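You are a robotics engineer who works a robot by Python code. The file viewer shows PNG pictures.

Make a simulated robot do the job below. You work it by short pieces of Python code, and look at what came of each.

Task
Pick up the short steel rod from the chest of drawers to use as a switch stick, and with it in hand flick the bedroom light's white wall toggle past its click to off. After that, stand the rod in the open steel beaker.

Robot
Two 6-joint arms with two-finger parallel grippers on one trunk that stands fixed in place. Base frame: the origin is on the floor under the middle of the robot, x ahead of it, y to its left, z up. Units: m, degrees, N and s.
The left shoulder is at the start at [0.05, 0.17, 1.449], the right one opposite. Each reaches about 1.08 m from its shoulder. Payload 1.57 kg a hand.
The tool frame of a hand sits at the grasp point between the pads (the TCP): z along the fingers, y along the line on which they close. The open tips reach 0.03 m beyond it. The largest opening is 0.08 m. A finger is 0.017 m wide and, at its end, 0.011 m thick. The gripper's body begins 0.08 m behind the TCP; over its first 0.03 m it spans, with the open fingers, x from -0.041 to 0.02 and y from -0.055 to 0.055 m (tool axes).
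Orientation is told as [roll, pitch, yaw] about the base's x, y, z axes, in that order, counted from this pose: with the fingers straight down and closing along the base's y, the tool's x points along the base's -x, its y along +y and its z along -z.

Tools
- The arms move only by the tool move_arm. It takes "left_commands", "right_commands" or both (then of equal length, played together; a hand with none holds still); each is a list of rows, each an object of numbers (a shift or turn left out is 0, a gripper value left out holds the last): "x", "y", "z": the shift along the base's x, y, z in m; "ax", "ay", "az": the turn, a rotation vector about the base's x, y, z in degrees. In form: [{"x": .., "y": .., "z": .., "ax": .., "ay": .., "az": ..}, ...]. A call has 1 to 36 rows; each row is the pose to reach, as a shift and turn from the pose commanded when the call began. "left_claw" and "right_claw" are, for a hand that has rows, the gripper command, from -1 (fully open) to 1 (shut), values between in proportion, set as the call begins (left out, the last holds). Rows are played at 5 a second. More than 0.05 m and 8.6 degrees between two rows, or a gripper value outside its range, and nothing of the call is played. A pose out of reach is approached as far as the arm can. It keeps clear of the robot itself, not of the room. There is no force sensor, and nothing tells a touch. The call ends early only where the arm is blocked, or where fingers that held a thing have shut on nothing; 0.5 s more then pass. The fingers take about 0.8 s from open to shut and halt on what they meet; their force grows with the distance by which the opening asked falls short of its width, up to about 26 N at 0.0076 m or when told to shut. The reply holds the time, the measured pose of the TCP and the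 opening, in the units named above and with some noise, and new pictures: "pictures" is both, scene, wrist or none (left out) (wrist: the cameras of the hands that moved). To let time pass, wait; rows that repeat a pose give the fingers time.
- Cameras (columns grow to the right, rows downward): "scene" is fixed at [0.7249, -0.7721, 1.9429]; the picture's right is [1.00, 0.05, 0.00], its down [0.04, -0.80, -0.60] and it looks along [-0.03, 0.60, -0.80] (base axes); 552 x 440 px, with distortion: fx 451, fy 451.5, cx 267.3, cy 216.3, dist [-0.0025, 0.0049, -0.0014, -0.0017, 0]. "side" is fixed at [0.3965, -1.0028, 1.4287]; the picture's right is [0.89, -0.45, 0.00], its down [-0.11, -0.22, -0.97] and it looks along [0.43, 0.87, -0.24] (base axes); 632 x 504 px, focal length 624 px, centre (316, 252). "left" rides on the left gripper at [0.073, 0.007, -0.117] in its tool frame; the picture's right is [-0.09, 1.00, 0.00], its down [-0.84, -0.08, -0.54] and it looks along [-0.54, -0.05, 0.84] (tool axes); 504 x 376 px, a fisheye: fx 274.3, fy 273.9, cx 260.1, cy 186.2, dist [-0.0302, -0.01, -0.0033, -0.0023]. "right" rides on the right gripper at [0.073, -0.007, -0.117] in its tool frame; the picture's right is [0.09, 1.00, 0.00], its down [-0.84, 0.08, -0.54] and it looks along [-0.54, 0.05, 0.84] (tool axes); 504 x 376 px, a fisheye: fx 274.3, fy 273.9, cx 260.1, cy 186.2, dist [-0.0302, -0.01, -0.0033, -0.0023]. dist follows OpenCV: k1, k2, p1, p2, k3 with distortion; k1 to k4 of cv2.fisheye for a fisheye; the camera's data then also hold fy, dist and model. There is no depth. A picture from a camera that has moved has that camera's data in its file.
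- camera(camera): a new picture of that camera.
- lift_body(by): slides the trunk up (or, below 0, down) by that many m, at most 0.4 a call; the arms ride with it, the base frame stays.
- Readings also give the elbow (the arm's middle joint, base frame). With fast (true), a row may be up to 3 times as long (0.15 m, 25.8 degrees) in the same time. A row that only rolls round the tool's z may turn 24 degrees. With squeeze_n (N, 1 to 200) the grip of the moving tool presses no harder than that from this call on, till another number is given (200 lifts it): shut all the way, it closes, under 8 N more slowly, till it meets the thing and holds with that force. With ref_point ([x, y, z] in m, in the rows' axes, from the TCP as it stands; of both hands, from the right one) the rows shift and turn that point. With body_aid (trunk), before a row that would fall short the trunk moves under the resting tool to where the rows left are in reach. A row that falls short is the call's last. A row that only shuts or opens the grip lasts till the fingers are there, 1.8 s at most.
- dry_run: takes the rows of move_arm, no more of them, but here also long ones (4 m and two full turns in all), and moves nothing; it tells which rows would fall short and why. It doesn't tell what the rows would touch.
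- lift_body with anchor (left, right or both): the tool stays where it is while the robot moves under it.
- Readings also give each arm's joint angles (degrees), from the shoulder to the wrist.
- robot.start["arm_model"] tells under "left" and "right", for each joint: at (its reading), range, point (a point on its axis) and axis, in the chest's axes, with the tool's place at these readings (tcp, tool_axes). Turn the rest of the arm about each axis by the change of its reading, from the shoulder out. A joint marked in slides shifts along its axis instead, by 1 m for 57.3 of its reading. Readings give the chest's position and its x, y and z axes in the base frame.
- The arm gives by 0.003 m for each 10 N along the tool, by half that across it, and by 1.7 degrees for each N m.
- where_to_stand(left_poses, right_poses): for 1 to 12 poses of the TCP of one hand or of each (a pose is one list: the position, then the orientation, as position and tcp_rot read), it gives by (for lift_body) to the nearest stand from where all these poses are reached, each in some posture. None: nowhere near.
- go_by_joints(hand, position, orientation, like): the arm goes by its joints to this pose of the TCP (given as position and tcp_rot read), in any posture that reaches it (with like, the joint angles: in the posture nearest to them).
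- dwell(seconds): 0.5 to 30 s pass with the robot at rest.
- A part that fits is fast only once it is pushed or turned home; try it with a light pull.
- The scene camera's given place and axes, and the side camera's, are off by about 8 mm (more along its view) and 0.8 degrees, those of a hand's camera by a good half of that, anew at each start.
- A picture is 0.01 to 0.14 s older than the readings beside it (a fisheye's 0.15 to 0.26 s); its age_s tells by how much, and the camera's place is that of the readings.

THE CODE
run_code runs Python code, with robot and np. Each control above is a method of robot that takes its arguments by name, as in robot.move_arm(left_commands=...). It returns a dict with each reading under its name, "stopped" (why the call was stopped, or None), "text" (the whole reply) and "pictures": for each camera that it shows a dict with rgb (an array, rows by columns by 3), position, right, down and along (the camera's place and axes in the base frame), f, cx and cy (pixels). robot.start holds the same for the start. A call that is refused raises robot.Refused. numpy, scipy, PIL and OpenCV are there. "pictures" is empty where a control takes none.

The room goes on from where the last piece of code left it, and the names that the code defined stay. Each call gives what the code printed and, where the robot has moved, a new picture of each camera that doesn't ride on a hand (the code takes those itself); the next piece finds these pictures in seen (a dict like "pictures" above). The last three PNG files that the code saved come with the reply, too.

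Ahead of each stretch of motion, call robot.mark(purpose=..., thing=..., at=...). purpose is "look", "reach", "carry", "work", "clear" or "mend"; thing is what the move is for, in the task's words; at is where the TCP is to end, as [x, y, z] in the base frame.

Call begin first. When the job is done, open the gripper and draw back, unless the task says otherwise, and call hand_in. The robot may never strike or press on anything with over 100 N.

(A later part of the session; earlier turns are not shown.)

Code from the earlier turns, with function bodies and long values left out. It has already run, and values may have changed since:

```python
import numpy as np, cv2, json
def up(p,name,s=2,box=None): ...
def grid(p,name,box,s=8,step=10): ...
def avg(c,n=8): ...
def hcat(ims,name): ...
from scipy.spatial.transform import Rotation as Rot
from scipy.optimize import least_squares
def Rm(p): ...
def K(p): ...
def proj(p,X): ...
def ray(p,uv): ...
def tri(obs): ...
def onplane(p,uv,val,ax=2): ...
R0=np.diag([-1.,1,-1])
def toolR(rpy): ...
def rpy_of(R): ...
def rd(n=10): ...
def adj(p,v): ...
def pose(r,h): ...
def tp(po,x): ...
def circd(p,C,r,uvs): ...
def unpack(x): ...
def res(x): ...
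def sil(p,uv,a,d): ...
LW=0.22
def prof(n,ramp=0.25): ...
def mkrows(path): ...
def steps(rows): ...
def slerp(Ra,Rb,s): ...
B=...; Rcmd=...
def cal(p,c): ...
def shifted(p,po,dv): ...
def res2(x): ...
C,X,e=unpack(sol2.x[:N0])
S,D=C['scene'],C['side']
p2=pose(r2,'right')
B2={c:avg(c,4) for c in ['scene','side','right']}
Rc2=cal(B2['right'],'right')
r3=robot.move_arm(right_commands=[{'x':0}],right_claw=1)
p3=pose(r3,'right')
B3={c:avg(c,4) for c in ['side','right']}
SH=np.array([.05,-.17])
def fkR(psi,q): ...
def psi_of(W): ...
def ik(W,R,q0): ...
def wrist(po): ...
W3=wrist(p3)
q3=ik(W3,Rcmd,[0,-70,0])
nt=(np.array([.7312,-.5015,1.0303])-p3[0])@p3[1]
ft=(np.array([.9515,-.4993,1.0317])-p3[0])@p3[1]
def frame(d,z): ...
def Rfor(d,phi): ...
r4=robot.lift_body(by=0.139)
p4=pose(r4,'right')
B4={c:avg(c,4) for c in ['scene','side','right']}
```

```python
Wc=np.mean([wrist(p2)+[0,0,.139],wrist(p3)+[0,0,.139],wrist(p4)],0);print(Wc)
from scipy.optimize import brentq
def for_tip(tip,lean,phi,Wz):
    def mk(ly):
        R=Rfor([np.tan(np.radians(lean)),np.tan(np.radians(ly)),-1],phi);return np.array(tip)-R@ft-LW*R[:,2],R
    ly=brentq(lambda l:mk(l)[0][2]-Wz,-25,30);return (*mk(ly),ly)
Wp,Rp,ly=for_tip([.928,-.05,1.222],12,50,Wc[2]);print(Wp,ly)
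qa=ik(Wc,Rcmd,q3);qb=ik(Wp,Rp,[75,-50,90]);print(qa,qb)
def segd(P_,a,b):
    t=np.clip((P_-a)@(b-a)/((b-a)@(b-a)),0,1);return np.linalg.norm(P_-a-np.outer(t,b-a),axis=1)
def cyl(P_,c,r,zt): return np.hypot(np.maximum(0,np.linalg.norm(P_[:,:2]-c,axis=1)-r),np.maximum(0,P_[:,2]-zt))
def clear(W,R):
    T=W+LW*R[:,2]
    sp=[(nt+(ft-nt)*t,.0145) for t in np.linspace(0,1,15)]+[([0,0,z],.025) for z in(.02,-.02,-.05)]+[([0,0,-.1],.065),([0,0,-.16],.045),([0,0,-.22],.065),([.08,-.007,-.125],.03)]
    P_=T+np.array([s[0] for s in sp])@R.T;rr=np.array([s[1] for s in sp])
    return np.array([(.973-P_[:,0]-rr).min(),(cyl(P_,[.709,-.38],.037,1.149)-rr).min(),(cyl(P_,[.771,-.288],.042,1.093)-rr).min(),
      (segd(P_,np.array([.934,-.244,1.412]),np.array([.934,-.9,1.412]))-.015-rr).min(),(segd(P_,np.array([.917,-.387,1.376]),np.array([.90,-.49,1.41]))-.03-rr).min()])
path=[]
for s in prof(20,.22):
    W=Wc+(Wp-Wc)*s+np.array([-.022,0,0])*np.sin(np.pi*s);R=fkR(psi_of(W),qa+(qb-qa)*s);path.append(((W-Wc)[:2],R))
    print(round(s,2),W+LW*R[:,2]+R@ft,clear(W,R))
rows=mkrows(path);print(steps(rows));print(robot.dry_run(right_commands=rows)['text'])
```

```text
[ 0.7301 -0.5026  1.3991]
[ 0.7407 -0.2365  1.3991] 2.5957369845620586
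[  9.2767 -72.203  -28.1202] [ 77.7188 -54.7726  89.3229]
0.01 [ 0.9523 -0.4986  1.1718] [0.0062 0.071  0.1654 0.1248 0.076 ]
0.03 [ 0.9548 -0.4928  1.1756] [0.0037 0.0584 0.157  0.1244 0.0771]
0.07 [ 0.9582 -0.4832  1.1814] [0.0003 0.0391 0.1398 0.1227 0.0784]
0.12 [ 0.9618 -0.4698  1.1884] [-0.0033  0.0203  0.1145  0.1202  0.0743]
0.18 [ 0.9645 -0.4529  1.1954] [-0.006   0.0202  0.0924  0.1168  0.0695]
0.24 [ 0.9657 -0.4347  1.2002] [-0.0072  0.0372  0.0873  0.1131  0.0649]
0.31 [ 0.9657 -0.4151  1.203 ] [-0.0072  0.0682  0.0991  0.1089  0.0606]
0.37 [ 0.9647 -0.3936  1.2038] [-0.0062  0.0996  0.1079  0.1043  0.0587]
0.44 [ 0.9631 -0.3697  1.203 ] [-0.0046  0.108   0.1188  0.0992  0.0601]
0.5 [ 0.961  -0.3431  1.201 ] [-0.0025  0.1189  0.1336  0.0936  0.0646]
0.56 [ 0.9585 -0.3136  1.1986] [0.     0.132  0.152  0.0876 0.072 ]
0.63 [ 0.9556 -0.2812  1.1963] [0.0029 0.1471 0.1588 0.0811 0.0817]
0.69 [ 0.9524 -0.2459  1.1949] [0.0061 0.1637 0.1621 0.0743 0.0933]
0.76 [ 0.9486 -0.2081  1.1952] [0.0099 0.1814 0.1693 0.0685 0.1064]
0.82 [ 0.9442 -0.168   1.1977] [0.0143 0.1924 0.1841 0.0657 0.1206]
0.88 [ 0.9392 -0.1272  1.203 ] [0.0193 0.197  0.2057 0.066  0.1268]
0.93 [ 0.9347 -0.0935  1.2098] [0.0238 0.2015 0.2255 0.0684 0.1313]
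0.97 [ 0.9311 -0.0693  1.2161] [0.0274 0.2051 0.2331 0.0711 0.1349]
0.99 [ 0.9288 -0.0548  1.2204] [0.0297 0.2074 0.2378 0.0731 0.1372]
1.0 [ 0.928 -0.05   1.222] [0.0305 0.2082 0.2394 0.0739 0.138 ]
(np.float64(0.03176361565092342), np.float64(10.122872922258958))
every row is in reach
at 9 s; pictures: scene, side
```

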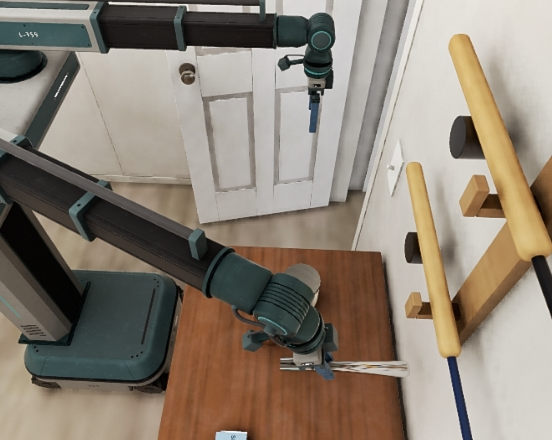

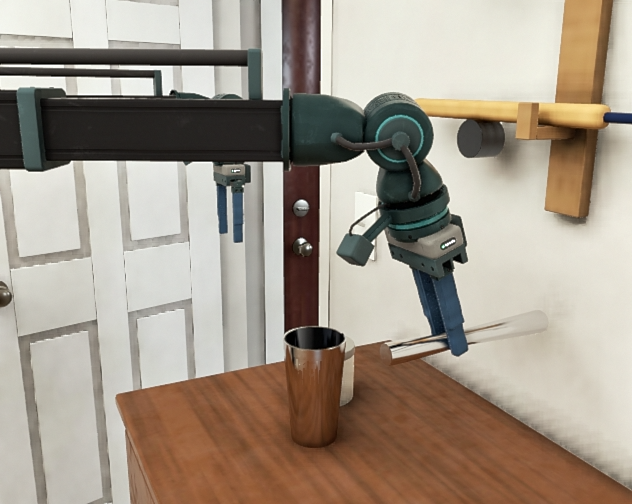

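```python
tip0=Wc+LW*Rcmd[:,2]+Rcmd@ft
path=[]
for s in prof(25,.2):
    sy=s**1.35
    W=Wc+(Wp-Wc)*sy; tx=.928+(tip0[0]-.928)*(1-s)**4-.012*np.sin(np.pi*s)
    for it in range(8):
        R=fkR(psi_of(W),qa+(qb-qa)*s);W[0]+=tx-(W+LW*R[:,2]+R@ft)[0]
    path.append(((W-Wc)[:2],R))
    print(round(s,2),W[:2],W+LW*R[:,2]+R@ft,clear(W,R))
rows=mkrows(path);print(steps(rows));print(robot.dry_run(right_commands=rows)['text'])
```

```text
0.01 [ 0.7285 -0.5024] [ 0.9507 -0.5009  1.1714] [0.0078 0.0733 0.1673 0.1259 0.0773]
0.02 [ 0.7239 -0.5013] [ 0.9488 -0.501   1.174 ] [0.0097 0.0665 0.1637 0.1288 0.0818]
0.05 [ 0.7168 -0.4986] [ 0.9457 -0.5002  1.1782] [0.0128 0.0549 0.1573 0.1321 0.0887]
0.08 [ 0.7078 -0.4938] [ 0.9417 -0.4979  1.1835] [0.0168 0.039  0.1458 0.1361 0.0918]
0.13 [ 0.6978 -0.4865] [ 0.9371 -0.4934  1.1895] [0.0214 0.022  0.129  0.1399 0.0946]
0.18 [ 0.6887 -0.4773] [ 0.9325 -0.4864  1.1949] [0.026  0.0183 0.1127 0.1426 0.0965]
0.23 [ 0.6815 -0.467 ] [ 0.9286 -0.4774  1.199 ] [0.0299 0.0263 0.1017 0.1438 0.0973]
0.28 [ 0.6759 -0.456 ] [ 0.9253 -0.4662  1.2018] [0.0332 0.0362 0.0985 0.1437 0.0971]
0.33 [ 0.672  -0.4442] [ 0.9226 -0.4529  1.2034] [0.0359 0.0514 0.104  0.1424 0.096 ]
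0.38 [ 0.6694 -0.4318] [ 0.9205 -0.4371  1.2037] [0.038  0.0722 0.1067 0.14   0.0943]
0.43 [ 0.6682 -0.4187] [ 0.9189 -0.419   1.2032] [0.0396 0.0867 0.1122 0.1366 0.0922]
0.48 [ 0.6683 -0.4051] [ 0.9178 -0.3982  1.2019] [0.0407 0.1043 0.1207 0.1324 0.0905]
0.53 [ 0.6695 -0.391 ] [ 0.9172 -0.375   1.2001] [0.0413 0.1109 0.1308 0.1274 0.0902]
0.58 [ 0.6719 -0.3764] [ 0.9171 -0.3491  1.1982] [0.0414 0.1188 0.1332 0.1217 0.0914]
0.63 [ 0.6755 -0.3614] [ 0.9174 -0.3207  1.1964] [0.0411 0.1288 0.1333 0.1152 0.0941]
0.68 [ 0.6803 -0.346 ] [ 0.918  -0.29    1.1952] [0.0405 0.1407 0.1321 0.1079 0.0985]
0.73 [ 0.6863 -0.3301] [ 0.919  -0.257   1.1948] [0.0395 0.1544 0.1348 0.0998 0.1046]
0.78 [ 0.6936 -0.3139] [ 0.9203 -0.2221  1.1956] [0.0382 0.1697 0.1443 0.0909 0.1122]
0.83 [ 0.7021 -0.2972] [ 0.9218 -0.1854  1.198 ] [0.0367 0.1863 0.1608 0.083  0.1213]
0.88 [ 0.7118 -0.2803] [ 0.9234 -0.1475  1.2021] [0.0351 0.1929 0.1836 0.0771 0.1318]
0.92 [ 0.7215 -0.2647] [ 0.925  -0.1127  1.2076] [0.0335 0.1973 0.2086 0.0739 0.1368]
0.96 [ 0.7296 -0.2524] [ 0.9263 -0.0853  1.2132] [0.0322 0.2016 0.2278 0.0729 0.1369]
0.98 [ 0.7357 -0.2436] [ 0.9273 -0.0656  1.2178] [0.0312 0.2051 0.2341 0.0732 0.1373]
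1.0 [ 0.7394 -0.2382] [ 0.9278 -0.0539  1.2209] [0.0307 0.2074 0.2381 0.0737 0.1378]
1.0 [ 0.7407 -0.2365] [ 0.928 -0.05   1.222] [0.0305 0.2082 0.2394 0.0739 0.138 ]
(np.float64(0.02701386983271314), np.float64(7.9097749140392075))
every row is in reach
at 9 s; pictures: scene, side
```

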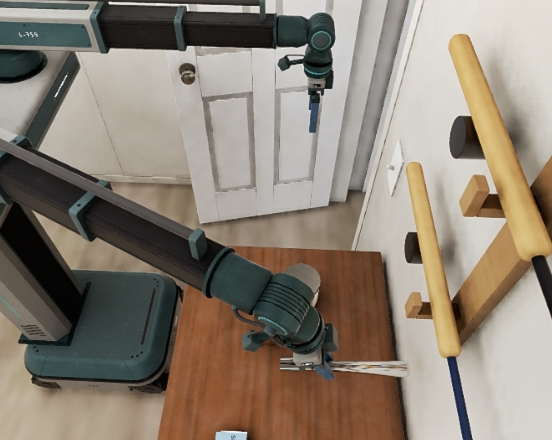

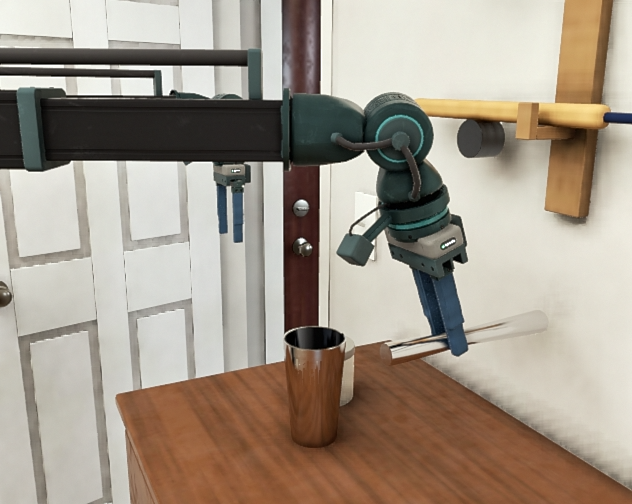

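```python
path=[];cl=[]
for s in prof(25,.2):
    sy=s**1.8
    W=Wc+(Wp-Wc)*sy; tx=.928+(tip0[0]-.928)*(1-s)**4-.008*np.sin(np.pi*s)
    for it in range(8):
        R=fkR(psi_of(W),qa+(qb-qa)*s);W[0]+=tx-(W+LW*R[:,2]+R@ft)[0]
    path.append(((W-Wc)[:2],R));cl.append(clear(W,R))
cl=np.array(cl);print(cl.min(0))
rows=mkrows(path);print(steps(rows));dr=robot.dry_run(right_commands=rows)['text'];print(dr)
if cl[:,1].min()>.025 and 'short' not in dr and steps(rows)[1]<8.6:
    r5=robot.move_arm(right_commands=rows);print(r5['text'],r5['stopped']);Rcmd=path[-1][1];Wc=Wc+np.r_[path[-1][0],0]
    p5=pose(r5,'right');print(tp(p5,ft),rpy_of(Rcmd),wrist(p5),Wc)
    B5={c:avg(c,8) for c in ['scene','side','right']}
    up(B5['right'],'right.png')
    hcat([grid(B5['scene'],None,(355,110,415,205),10),grid(B5['side'],None,(320,170,390,267),10)],'sw.png')
```

```text
[0.0077 0.0212 0.1056 0.07   0.0773]
(np.float64(0.031094810374451904), np.float64(7.868525969112066))
every row is in reach
at 9 s; pictures: scene, side
```

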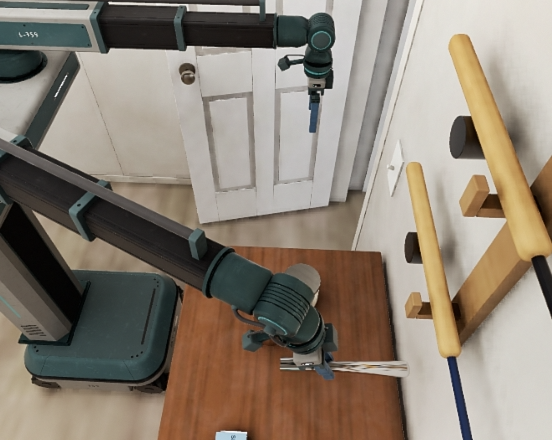

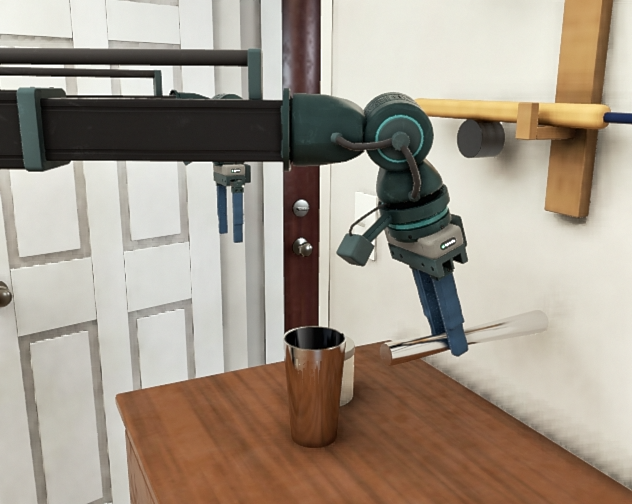

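```python
path=[];cl=[]
for s in prof(25,.2):
    sy=s**1.5
    W=Wc+(Wp-Wc)*sy; tx=.928+(tip0[0]-.928)*(1-s)**4-.008*np.sin(np.pi*s)
    sq=np.array([1-(1-s)**1.7,s,s])
    for it in range(8):
        R=fkR(psi_of(W),qa+(qb-qa)*sq);W[0]+=tx-(W+LW*R[:,2]+R@ft)[0]
    path.append(((W-Wc)[:2],R));cl.append(clear(W,R));print(W+LW*R[:,2]+R@ft,cl[-1])
cl=np.array(cl);print(cl.min(0))
rows=mkrows(path);print(steps(rows));dr=robot.dry_run(right_commands=rows)['text'];print(dr)
if cl[:,1].min()>.025 and cl[:,3:].min()>.03 and 'short' not in dr and steps(rows)[1]<8.6:
    r5=robot.move_arm(right_commands=rows);print(r5['text'],r5['stopped']);Rcmd=path[-1][1];Wc=Wc+np.r_[path[-1][0],0]
    p5=pose(r5,'right');print(tp(p5,ft),rpy_of(Rcmd),wrist(p5),Wc)
    B5={c:avg(c,8) for c in ['scene','side','right']}
    up(B5['right'],'right.png')
    hcat([grid(B5['scene'],None,(355,110,415,205),10),grid(B5['side'],None,(320,170,390,267),10)],'sw.png')
```

```text
[ 0.9508 -0.5002  1.1719] [0.0077 0.0726 0.1667 0.1263 0.0777]
[ 0.949  -0.4986  1.1757] [0.0095 0.064  0.1618 0.129  0.0832]
[ 0.9463 -0.4954  1.1819] [0.0122 0.0499 0.1537 0.1325 0.089 ]
[ 0.9427 -0.4904  1.1901] [0.0158 0.0322 0.139  0.1364 0.0918]
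[ 0.9386 -0.4829  1.1996] [0.0199 0.0205 0.1216 0.14   0.0943]
[ 0.9346 -0.4734  1.2086] [0.0239 0.0291 0.1093 0.142  0.0958]
[ 0.9312 -0.4622  1.2158] [0.0273 0.0428 0.1073 0.1425 0.0961]
[ 0.9284 -0.4492  1.2212] [0.0301 0.0604 0.116  0.1417 0.0957]
[ 0.926  -0.4341  1.225 ] [0.0325 0.0844 0.1242 0.1399 0.0947]
[ 0.9242 -0.4167  1.2273] [0.0343 0.1013 0.1334 0.1371 0.0934]
[ 0.9228 -0.397   1.2284] [0.0357 0.1168 0.1449 0.1337 0.0919]
[ 0.9218 -0.3748  1.2285] [0.0367 0.1231 0.1571 0.1295 0.0909]
[ 0.9212 -0.3503  1.2279] [0.0373 0.13   0.1599 0.1247 0.0911]
[ 0.921  -0.3237  1.2268] [0.0375 0.138  0.1592 0.1145 0.0926]
[ 0.9211 -0.2949  1.2256] [0.0374 0.1474 0.1567 0.1042 0.0955]
[ 0.9214 -0.2645  1.2245] [0.0371 0.158  0.1571 0.0979 0.0997]
[ 0.9221 -0.2326  1.2235] [0.0364 0.1698 0.162  0.096  0.1053]
[ 0.9229 -0.1997  1.2228] [0.0356 0.1827 0.1718 0.0893 0.1124]
[ 0.9238 -0.1662  1.2224] [0.0347 0.1884 0.1862 0.0813 0.1211]
[ 0.925  -0.1324  1.2223] [0.0335 0.1918 0.2046 0.0754 0.1312]
[ 0.926  -0.1021  1.2224] [0.0325 0.1964 0.2237 0.0724 0.1368]
[ 0.9269 -0.079   1.2224] [0.0316 0.201  0.2319 0.0719 0.1366]
[ 0.9275 -0.0627  1.2223] [0.031  0.2048 0.236  0.0726 0.1372]
[ 0.9279 -0.0531  1.2221] [0.0306 0.2074 0.2385 0.0735 0.1377]
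[ 0.928 -0.05   1.222] [0.0305 0.2082 0.2394 0.0739 0.138 ]
[0.0077 0.0205 0.1073 0.0719 0.0777]
(np.float64(0.02452551135589508), np.float64(9.037651255054204))
every row is in reach
at 9 s; pictures: scene, side
```

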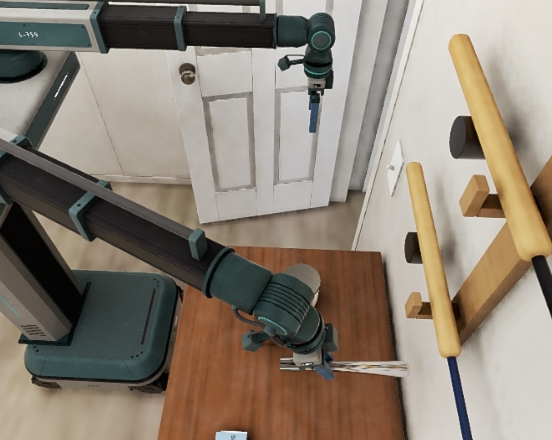

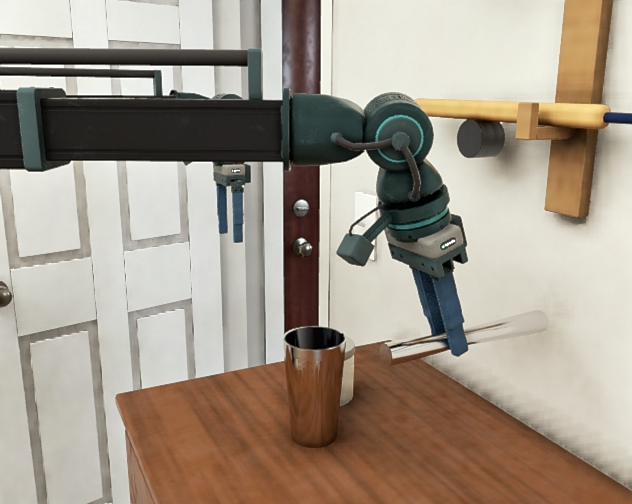

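```python
def at_s(s,a5,a7,ay):
    W=Wc+(Wp-Wc)*s**ay; tx=.928+(tip0[0]-.928)*(1-s)**4-.008*np.sin(np.pi*s)
    sq=np.array([1-(1-s)**a5,s,s**a7])
    for it in range(6):
        R=fkR(psi_of(W),qa+(qb-qa)*sq);W[0]+=tx-(W+LW*R[:,2]+R@ft)[0]
    return W,R
for a5 in [1,1.4,1.8]:
  for a7 in [1,1.3,1.6]:
    for ay in [1.5,2]:
        print(a5,a7,ay,np.min([clear(*at_s(s,a5,a7,ay)) for s in np.linspace(0,1,41)],0))
```

```text
1 1 1.5 [0.0071 0.0189 0.1007 0.0716 0.0757]
1 1 2 [0.0071 0.0227 0.1081 0.0687 0.074 ]
1 1.3 1.5 [0.0071 0.018  0.1005 0.0735 0.0757]
1 1.3 2 [0.0071 0.0215 0.1079 0.0714 0.0757]
1 1.6 1.5 [0.0071 0.0169 0.1003 0.0739 0.0757]
1 1.6 2 [0.0071 0.0208 0.1079 0.073  0.0757]
1.4 1 1.5 [0.0071 0.0201 0.1047 0.0718 0.0757]
1.4 1 2 [0.0071 0.0231 0.1114 0.0691 0.0757]
1.4 1.3 1.5 [0.0071 0.0193 0.1049 0.0736 0.0757]
1.4 1.3 2 [0.0071 0.0223 0.112  0.0716 0.0757]
1.4 1.6 1.5 [0.0071 0.0187 0.1048 0.0739 0.0757]
1.4 1.6 2 [0.0071 0.0226 0.1124 0.0731 0.0757]
1.8 1 1.5 [0.0071 0.0207 0.1073 0.0719 0.0757]
1.8 1 2 [0.0071 0.0236 0.1136 0.0692 0.0757]
1.8 1.3 1.5 [0.0071 0.0209 0.1077 0.0736 0.0757]
1.8 1.3 2 [0.0071 0.023  0.1145 0.0717 0.0733]
1.8 1.6 1.5 [0.0071 0.0199 0.1079 0.0739 0.0625]
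1.8 1.6 2 [0.0071 0.0233 0.1149 0.0732 0.0593]
at 9 s; pictures: none, as the robot has not moved
```

```python
path=[]
for s in prof(26,.2):
    W,R=at_s(s,1.4,1,2);path.append(((W-Wc)[:2],R))
rows=mkrows(path);print(steps(rows));dr=robot.dry_run(right_commands=rows)['text'];print(dr)
if 'short' not in dr and steps(rows)[1]<8.6:
    r5=robot.move_arm(right_commands=rows);print(r5['text'],r5['stopped']);Rcmd=path[-1][1];Wc=Wc+np.r_[path[-1][0],0]
    p5=pose(r5,'right');print(tp(p5,ft),rpy_of(Rcmd),wrist(p5),Wc)
    B5={c:avg(c,8) for c in ['scene','side','right']}
    up(B5['right'],'right.png')
    hcat([grid(B5['scene'],None,(355,110,415,205),10),grid(B5['side'],None,(320,170,390,267),10)],'sw.png')
```

```text
(np.float64(0.029145291961484063), np.float64(8.30523031149482))
every row is in reach
time_s: 14.3
left_position: [0.7945, 0.1704, 1.1776]
left_tcp_rot: [0.1, 0.1, 0.0]
left_width: 0.0798
left_joint angles: [0.0, 0.0, 9.1, 10.5, -0.1, -90.0, 0.0]
left_elbow: [0.6902, 0.1694, 1.4001]
right_position: [0.8845, -0.0713, 1.3598]
right_tcp_rot: [37.5, 77.1, -93.3]
right_width: 0.0185
right_joint angles: [5.4, 0.0, 7.3, 9.4, 77.6, -54.4, 89.3]
right_elbow: [0.6352, -0.2253, 1.3998]
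right joints allow a turn about the tool's z of: [80.0, -260.0]
trunk travel left (down, up): [-0.905, 0.065]
chest position: [0.0024, 0.0006, 1.399]
chest axes: [[1.0, 0.0, -0.0018], [0.0, 1.0, 0.0001], [0.0018, -0.0001, 1.0]] None
[ 0.9286 -0.0481  1.2208] [ 37.6877  77.3164 -92.977 ] [ 0.741  -0.2334  1.3988] [ 0.7407 -0.2365  1.3991]
at 14 s; pictures: scene, side, right.png, sw.png
```

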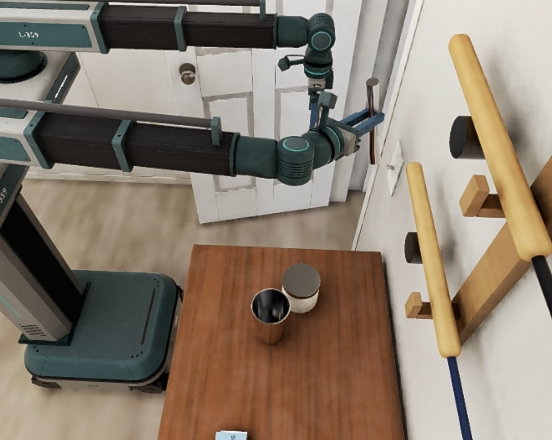

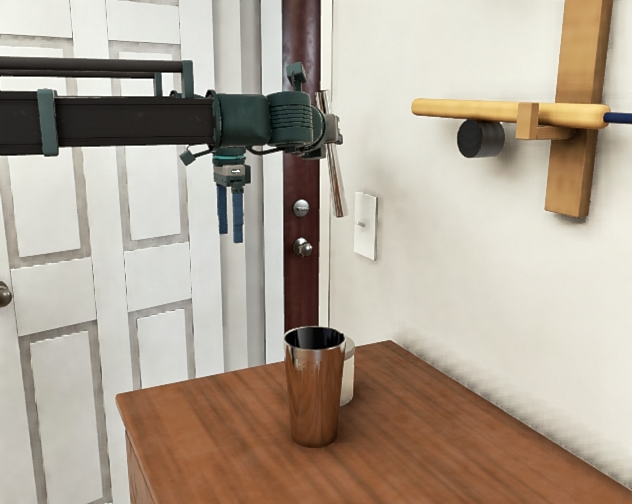

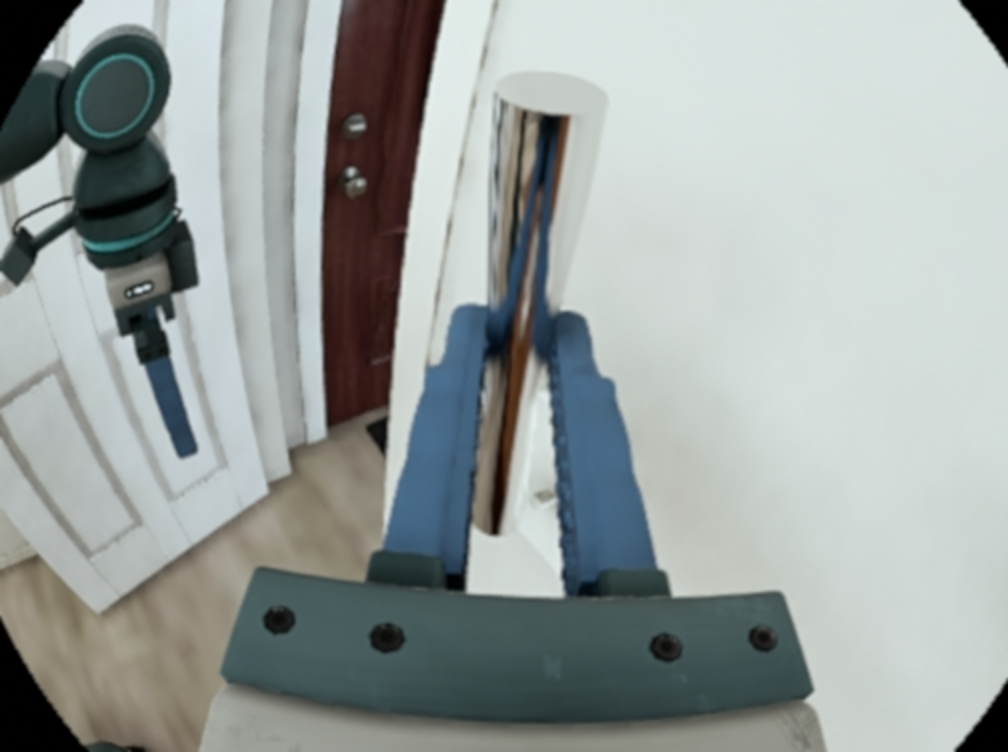

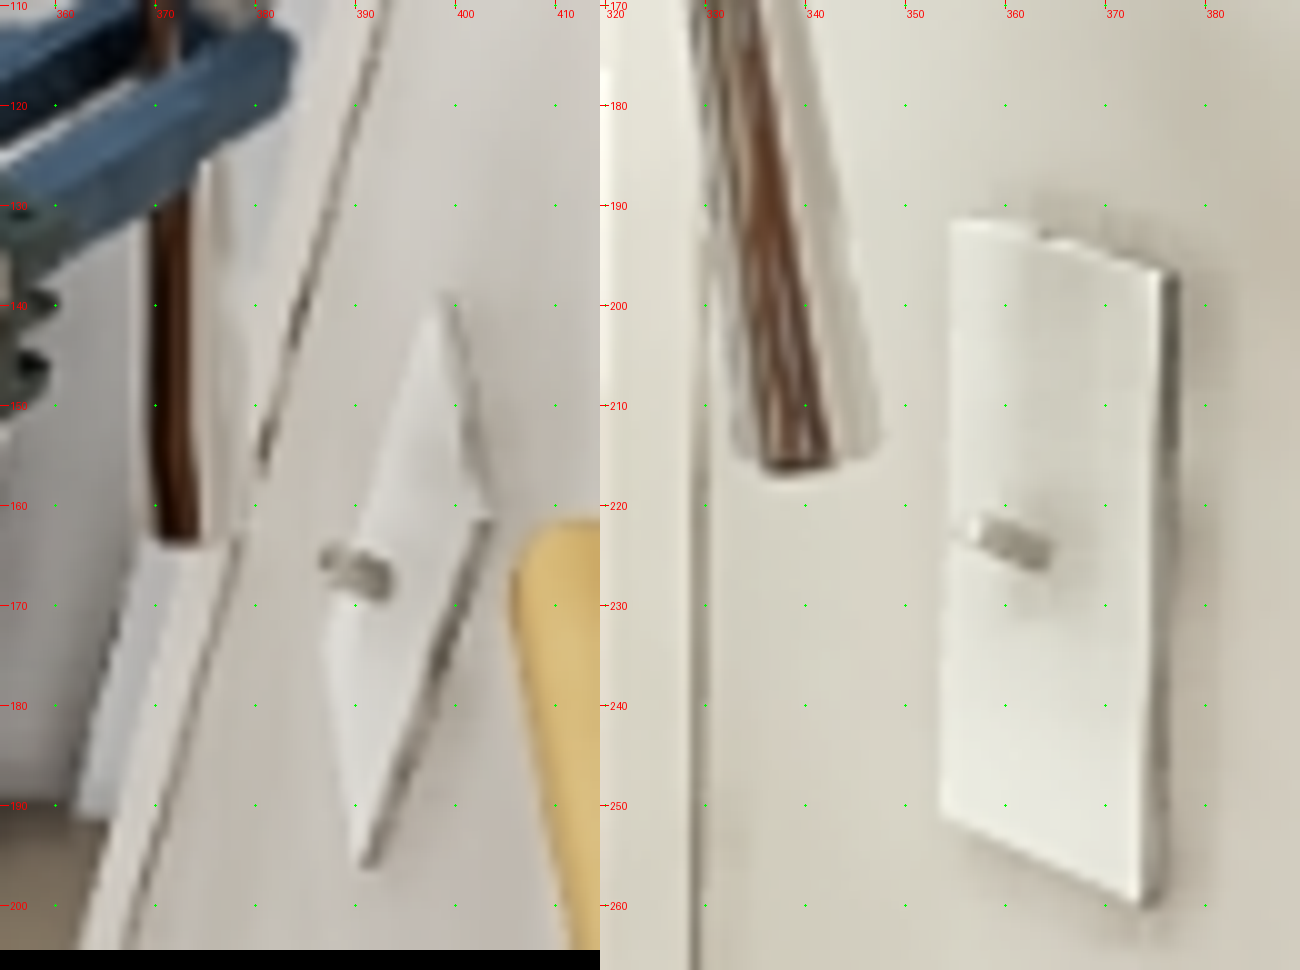

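```python
from PIL import ImageDraw
def over(p,box,s,lines,gain=1,step=10):
    a=p['rgb'].astype(float)
    if gain!=1:
        m=np.median(a[box[1]:box[3],box[0]:box[2]].reshape(-1,3),0);a=np.clip((a-m)*gain+165,0,255)
    im=grid(a.astype(np.uint8),None,box,s,step);d=ImageDraw.Draw(im)
    for L,col in lines:
        q=(proj(p,L)-box[:2]+.5)*s;d.line([tuple(v) for v in q],fill=col)
    return im
def rodlines(po,f=None):
    f=ft if f is None else f
    F=po[1]@frame(f-nt,np.array([0,0,1.]));c=tp(po,f);t=np.linspace(0,2*np.pi,41)
    return [(c+.0143*(np.outer(np.cos(t),F[:,1])+np.outer(np.sin(t),F[:,2])),'cyan'),(np.array([c,tp(po,nt)]),'cyan')]
def toglines(pv,ang,L=.016,w=.009,h=.0065):
    a=np.radians(ang);u=np.array([-np.cos(a),0,np.sin(a)]);n=np.array([np.sin(a),0,np.cos(a)]);y=np.array([0,1.,0]);o=[]
    cs=[(1,1),(1,-1),(-1,-1),(-1,1),(1,1)]
    o.append((np.array([pv+L*u+i*n*h/2+j*y*w/2 for i,j in cs]),'red'))
    for i,j in cs[:4]: o.append((np.array([pv+l*u+i*n*h/2+j*y*w/2 for l in(0,L)]),'red'))
    return o
PV=np.array([.9735,-.0497,1.1993])
plate=[(np.array([PV+[0,j*.035,i*.0575] for i,j in [(1,1),(1,-1),(-1,-1),(-1,1),(1,1)]]),'blue')]
def show(Bx,po,ang=22):
    L=rodlines(po)+toglines(PV,ang)+plate
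    for c,box,s,nm in [('scene',(362,145,406,185),16,'a.png'),('side',(328,200,378,240),14,'b.png'),('right',(228,215,288,290),12,'c.png')]:
        hcat([over(cal(Bx[c],c),box,s,[],2),over(cal(Bx[c],c),box,s,L,2)],nm)
show(B5,p5)
```

```text
at 14 s; pictures: a.png, b.png, c.png
```

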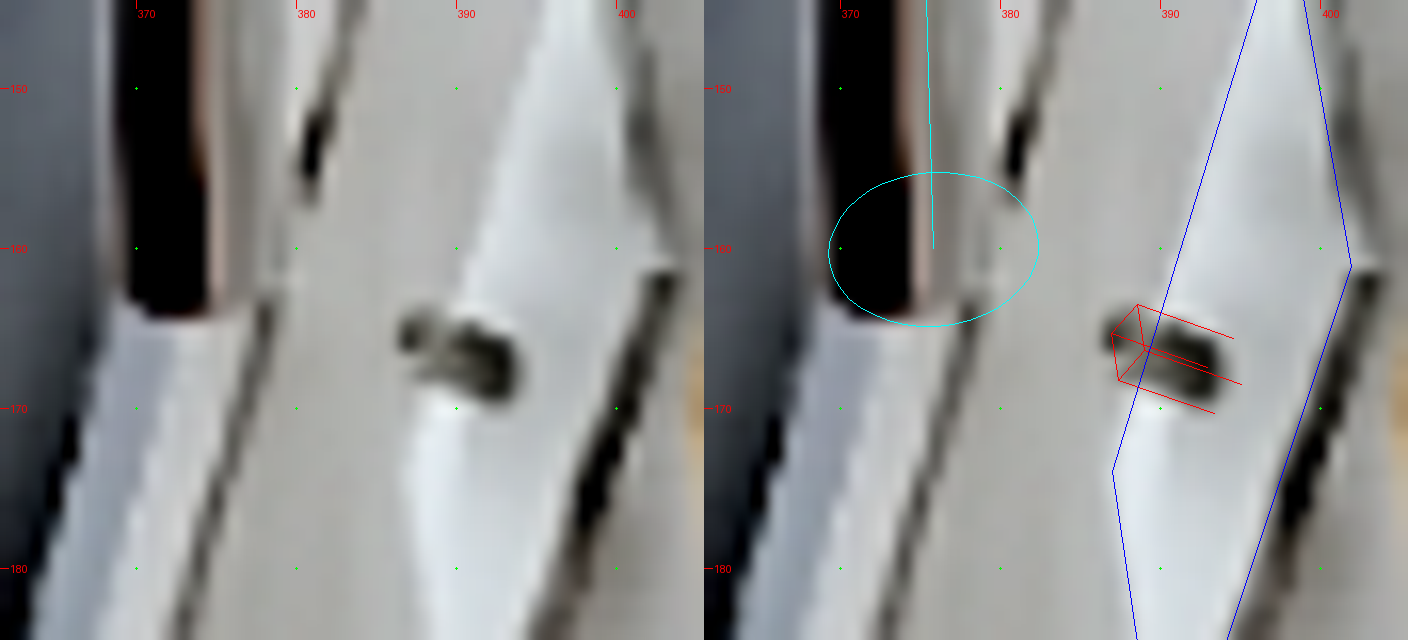

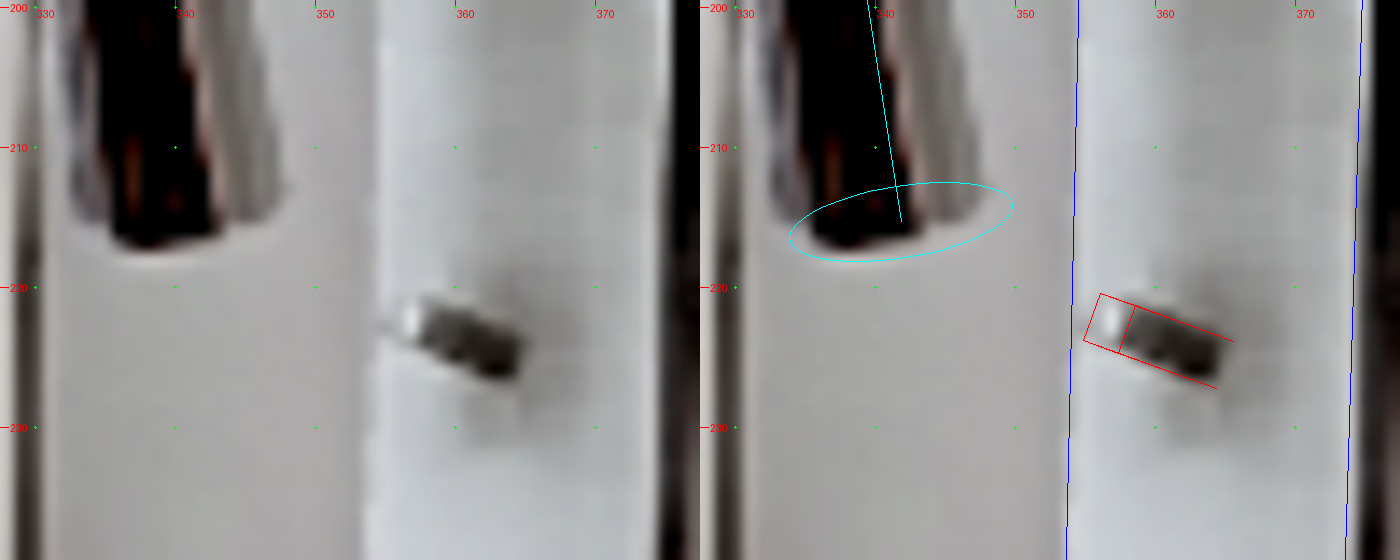

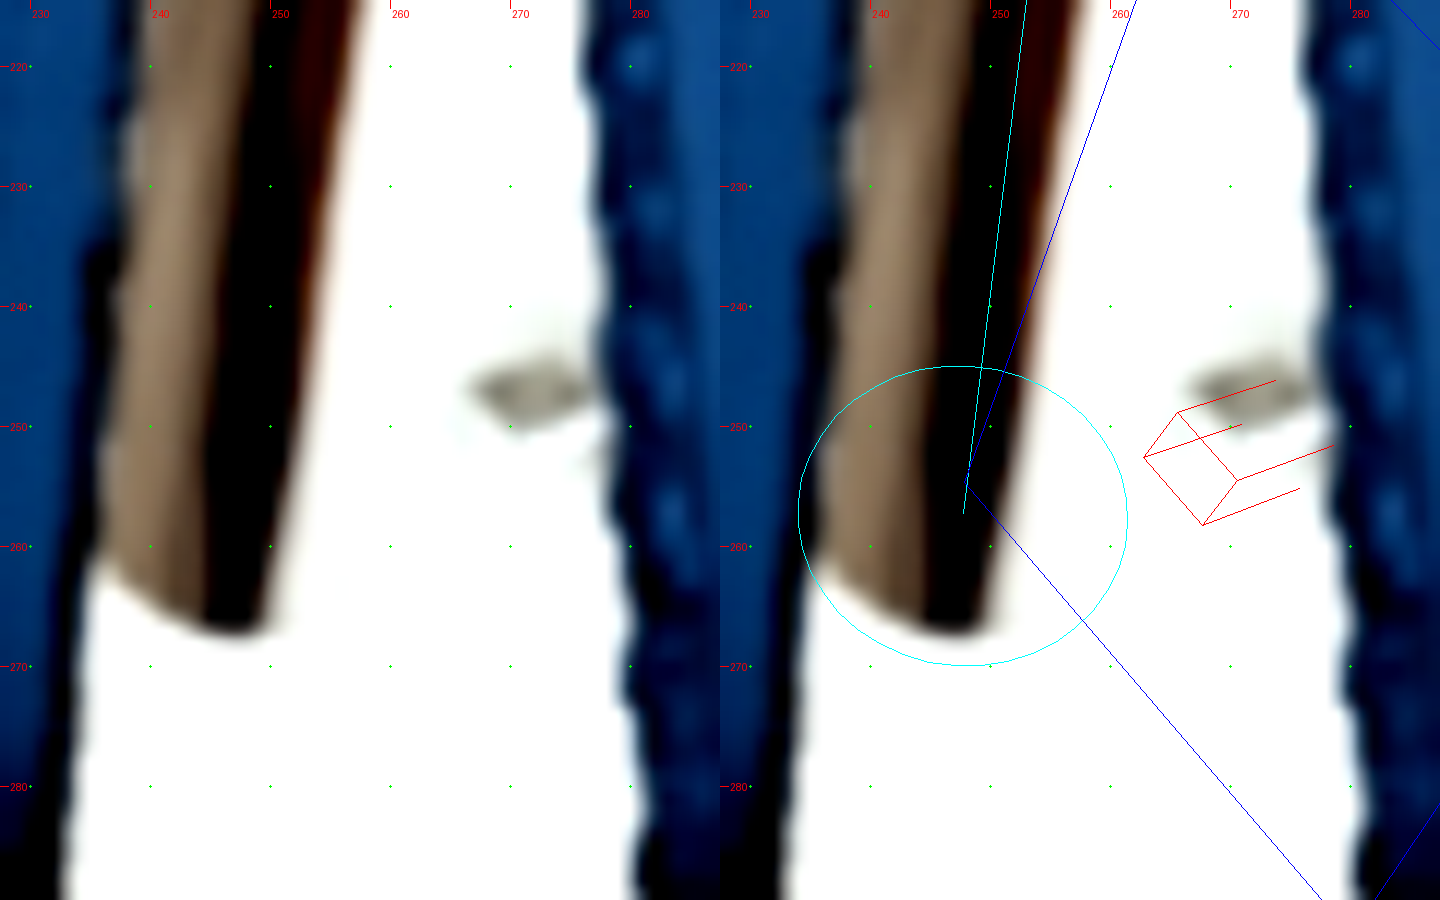

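```python
def stretch(p,lo,hi):
    q=dict(p);q['rgb']=np.clip((p['rgb'].astype(float)-lo)/(hi-lo)*255,0,255).astype(np.uint8);return q
Rc5=cal(avg('right',24),'right');L=rodlines(p5)+toglines(PV,22,w=.007)+plate
print(Rc5['rgb'][275,250],Rc5['rgb'][260,272],(B5['right']['position']-p5[0])@p5[1])
hcat([over(stretch(Rc5,160,240),(228,185,288,300),9,[]),over(stretch(Rc5,160,240),(228,185,288,300),9,L)],'c.png')
def diff(p,q,box):
    a=p['rgb'].astype(float);b=q['rgb'].astype(float);sl=np.s_[box[1]:box[3],box[0]:box[2]]
    g=np.median(a[sl]/np.maximum(b[sl],1));o=dict(p);o['rgb']=np.clip(128+4*(a-g*b),0,255).astype(np.uint8);return o
bx=(358,70,406,180);q=diff(cal(B5['scene'],'scene'),B['scene'],bx)
hcat([over(q,bx,10,[]),over(q,bx,10,L)],'a.png')
bx=(305,80,380,235);q=cal(B5['side'],'side')
hcat([over(q,bx,7,[]),over(q,bx,7,L)],'b.png')
```

```text
[205 212 208] [210 219 216] [ 0.0726 -0.0071 -0.1179]
at 14 s; pictures: c.png, a.png, b.png
```

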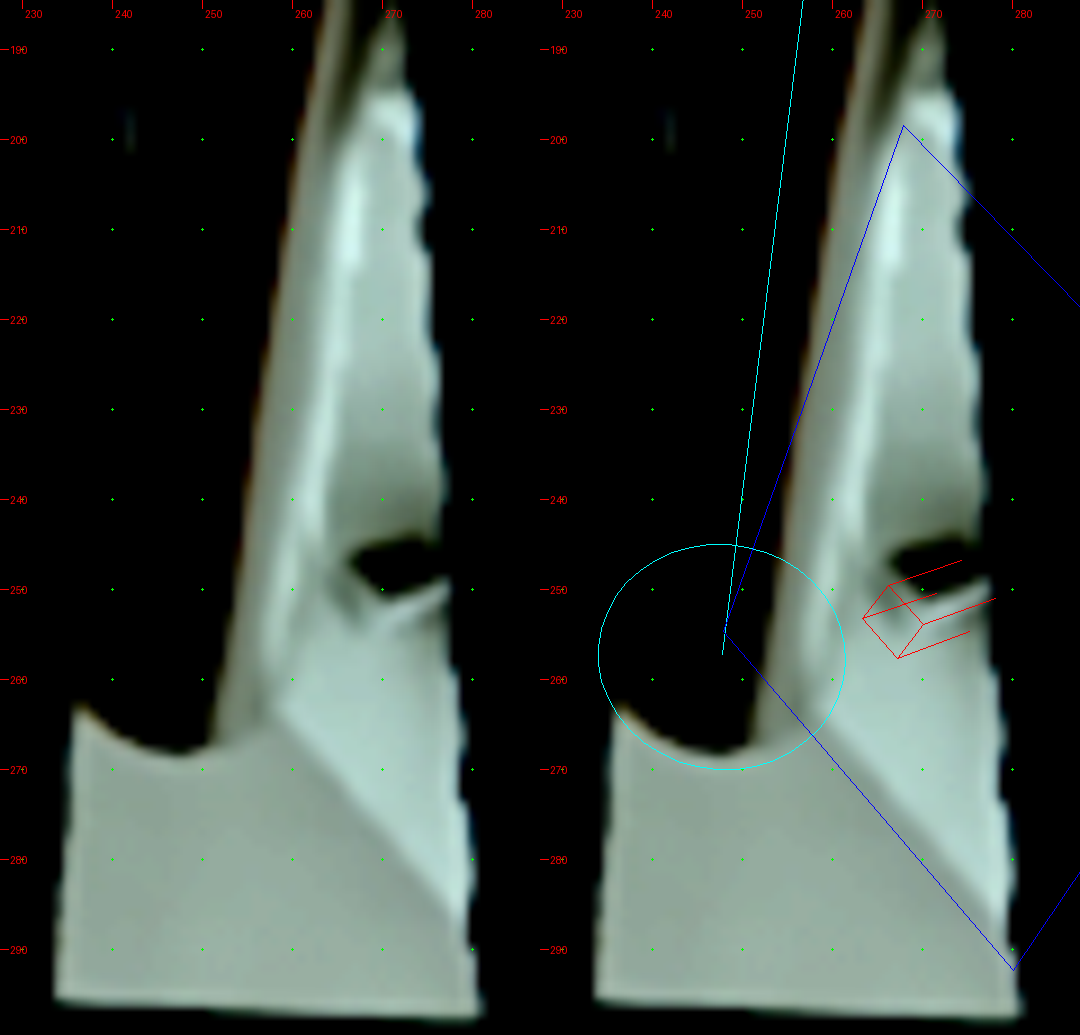

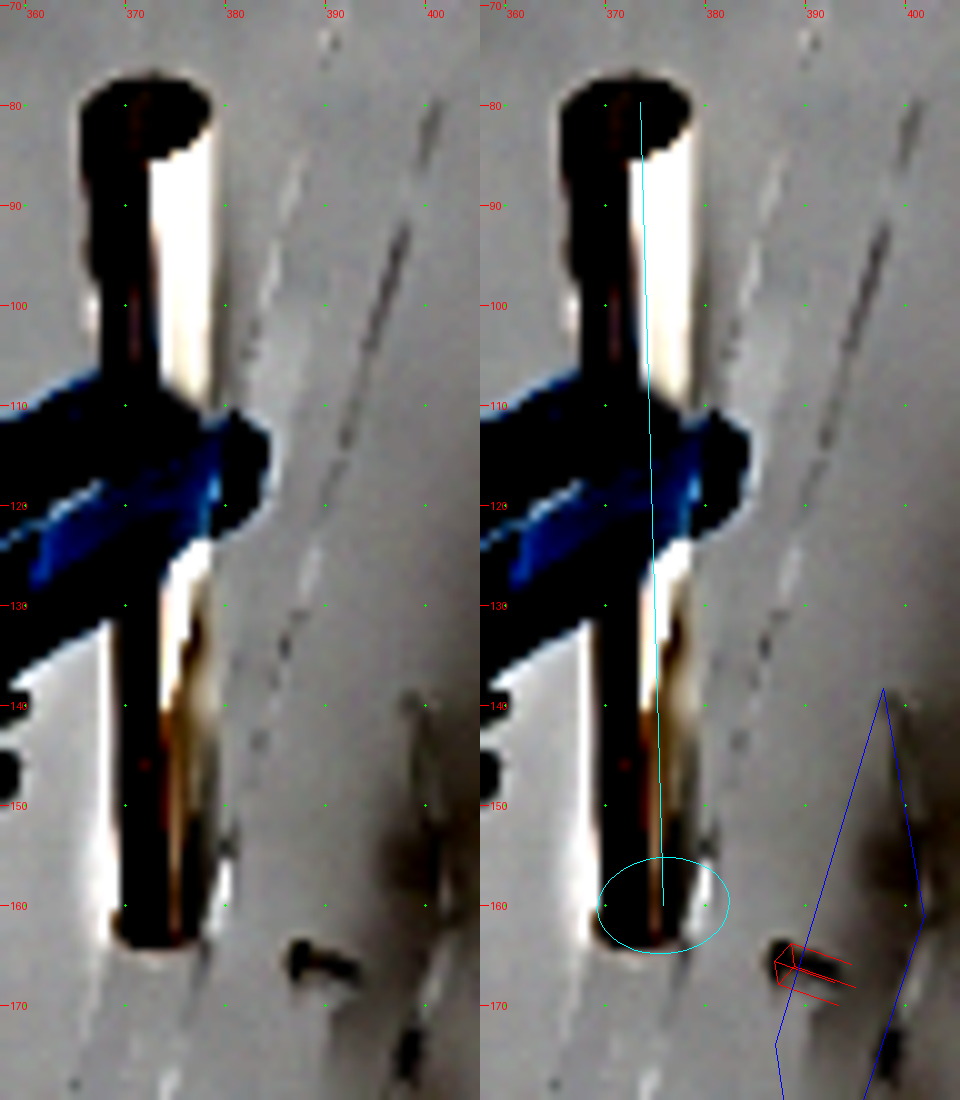

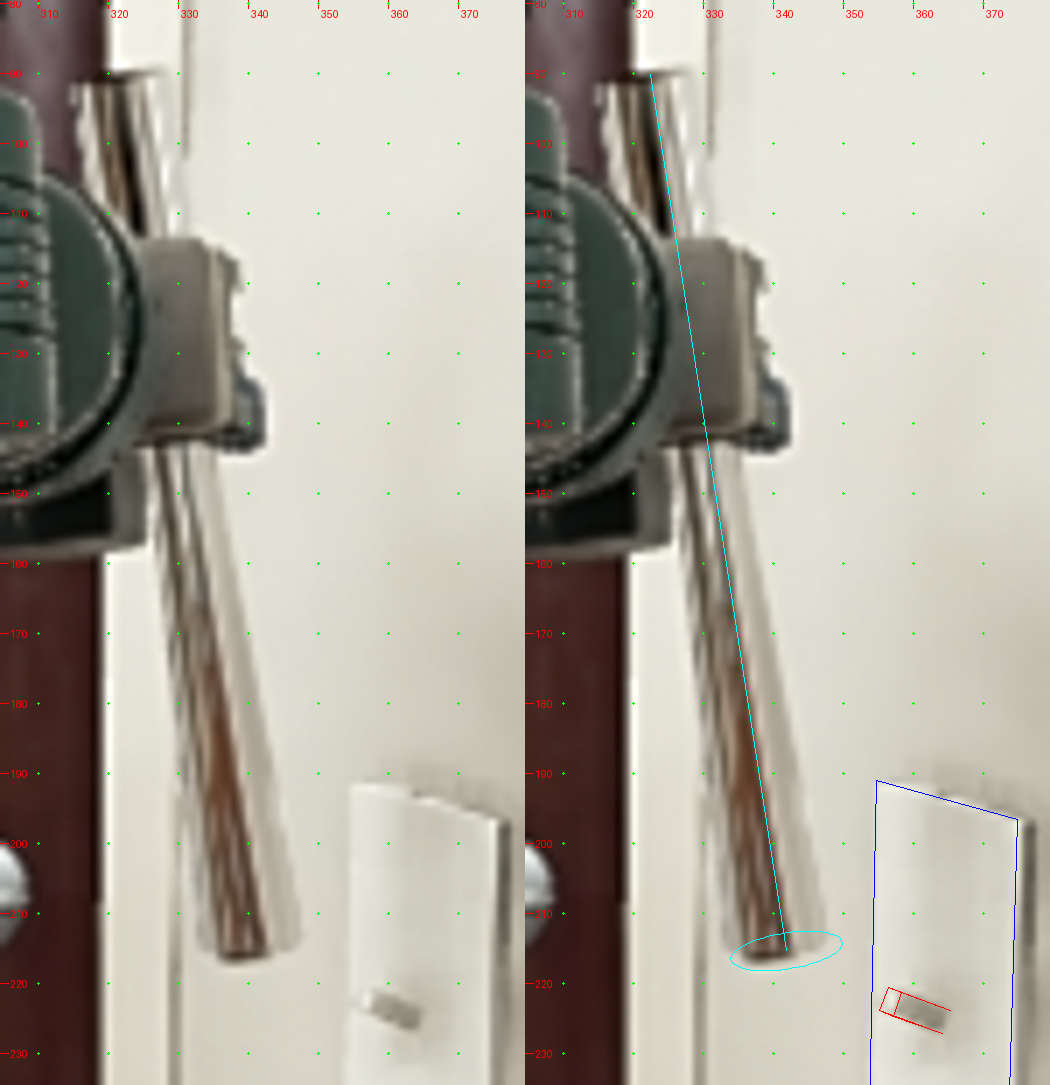

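```python
OFF=np.array([.928,-.05,1.222])-np.array([.9255,-.0495,1.2218])
def play(WR,**kw):
    global Wc,Rcmd
    rows=mkrows([((W-Wc)[:2],R) for W,R in WR]);st=steps(rows);dr=robot.dry_run(right_commands=rows)['text'];print(st,dr)
    assert 'short' not in dr and st[0]<.05 and st[1]<8.6
    r=robot.move_arm(right_commands=rows,**kw);Wc=np.r_[WR[-1][0][:2],Wc[2]];Rcmd=WR[-1][1]
    print(r['stopped'],{k:r[k] for k in ['time_s','right_position','right_tcp_rot','right_width','right_joint angles']})
    return r
a=np.array([.9255,-.0495,1.2218]);b=np.array([.9558,-.0497,1.215])
WR=[for_tip(a+(b-a)*np.array([s,s,s*s])+OFF,12,50,Wc[2])[:2] for s in prof(5,.4)]
We,Re,_=for_tip(np.array([.953,-.0497,1.198])+OFF,12,50,Wc[2])
robot.mark(purpose='work',thing="bedroom light's white wall toggle",at=[float(v) for v in We+LW*Re[:,2]])
r6=play(WR);p6=pose(r6,'right');print(tp(p6,ft))
B6={c:avg(c,12) for c in ['scene','side','right']}
def circ(c,R,r=.0135):
    F=R@frame(ft-nt,np.array([0,0,1.]));t=np.linspace(0,2*np.pi,41)
    return [(c+r*(np.outer(np.cos(t),F[:,1])+np.outer(np.sin(t),F[:,2])),'cyan'),(np.array([c,c-.22*F[:,0]]),'cyan')]
def show(Bx,c,ang=22):
    L=circ(np.array(c),Rcmd)+toglines(PV,ang,w=.007)+plate
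    for cn,box,s,nm in [('scene',(368,138,412,185),16,'a.png'),('side',(338,195,382,240),16,'b.png')]:
        q=cal(Bx[cn],cn);hcat([over(q,box,s,[],1.5),over(q,box,s,L,1.5)],nm)
    q=cal(Bx['right'],'right');hcat([over(q,(225,170,290,300),7,[]),over(stretch(q,150,240),(225,170,290,300),7,L)],'c.png')
show(B6,b)
```

```text
(np.float64(0.010401523254500262), np.float64(0.8556500976038499)) every row is in reach
None {'time_s': 15.8, 'right_position': [0.9144, -0.0672, 1.3532], 'right_tcp_rot': [37.8, 75.5, -93.0], 'right_width': 0.0185, 'right_joint angles': [4.7, 0.0, 8.2, 10.2, 75.8, -53.8, 89.4]}
[ 0.9585 -0.0479  1.2136]
at 16 s; pictures: scene, side, a.png, b.png, c.png
```

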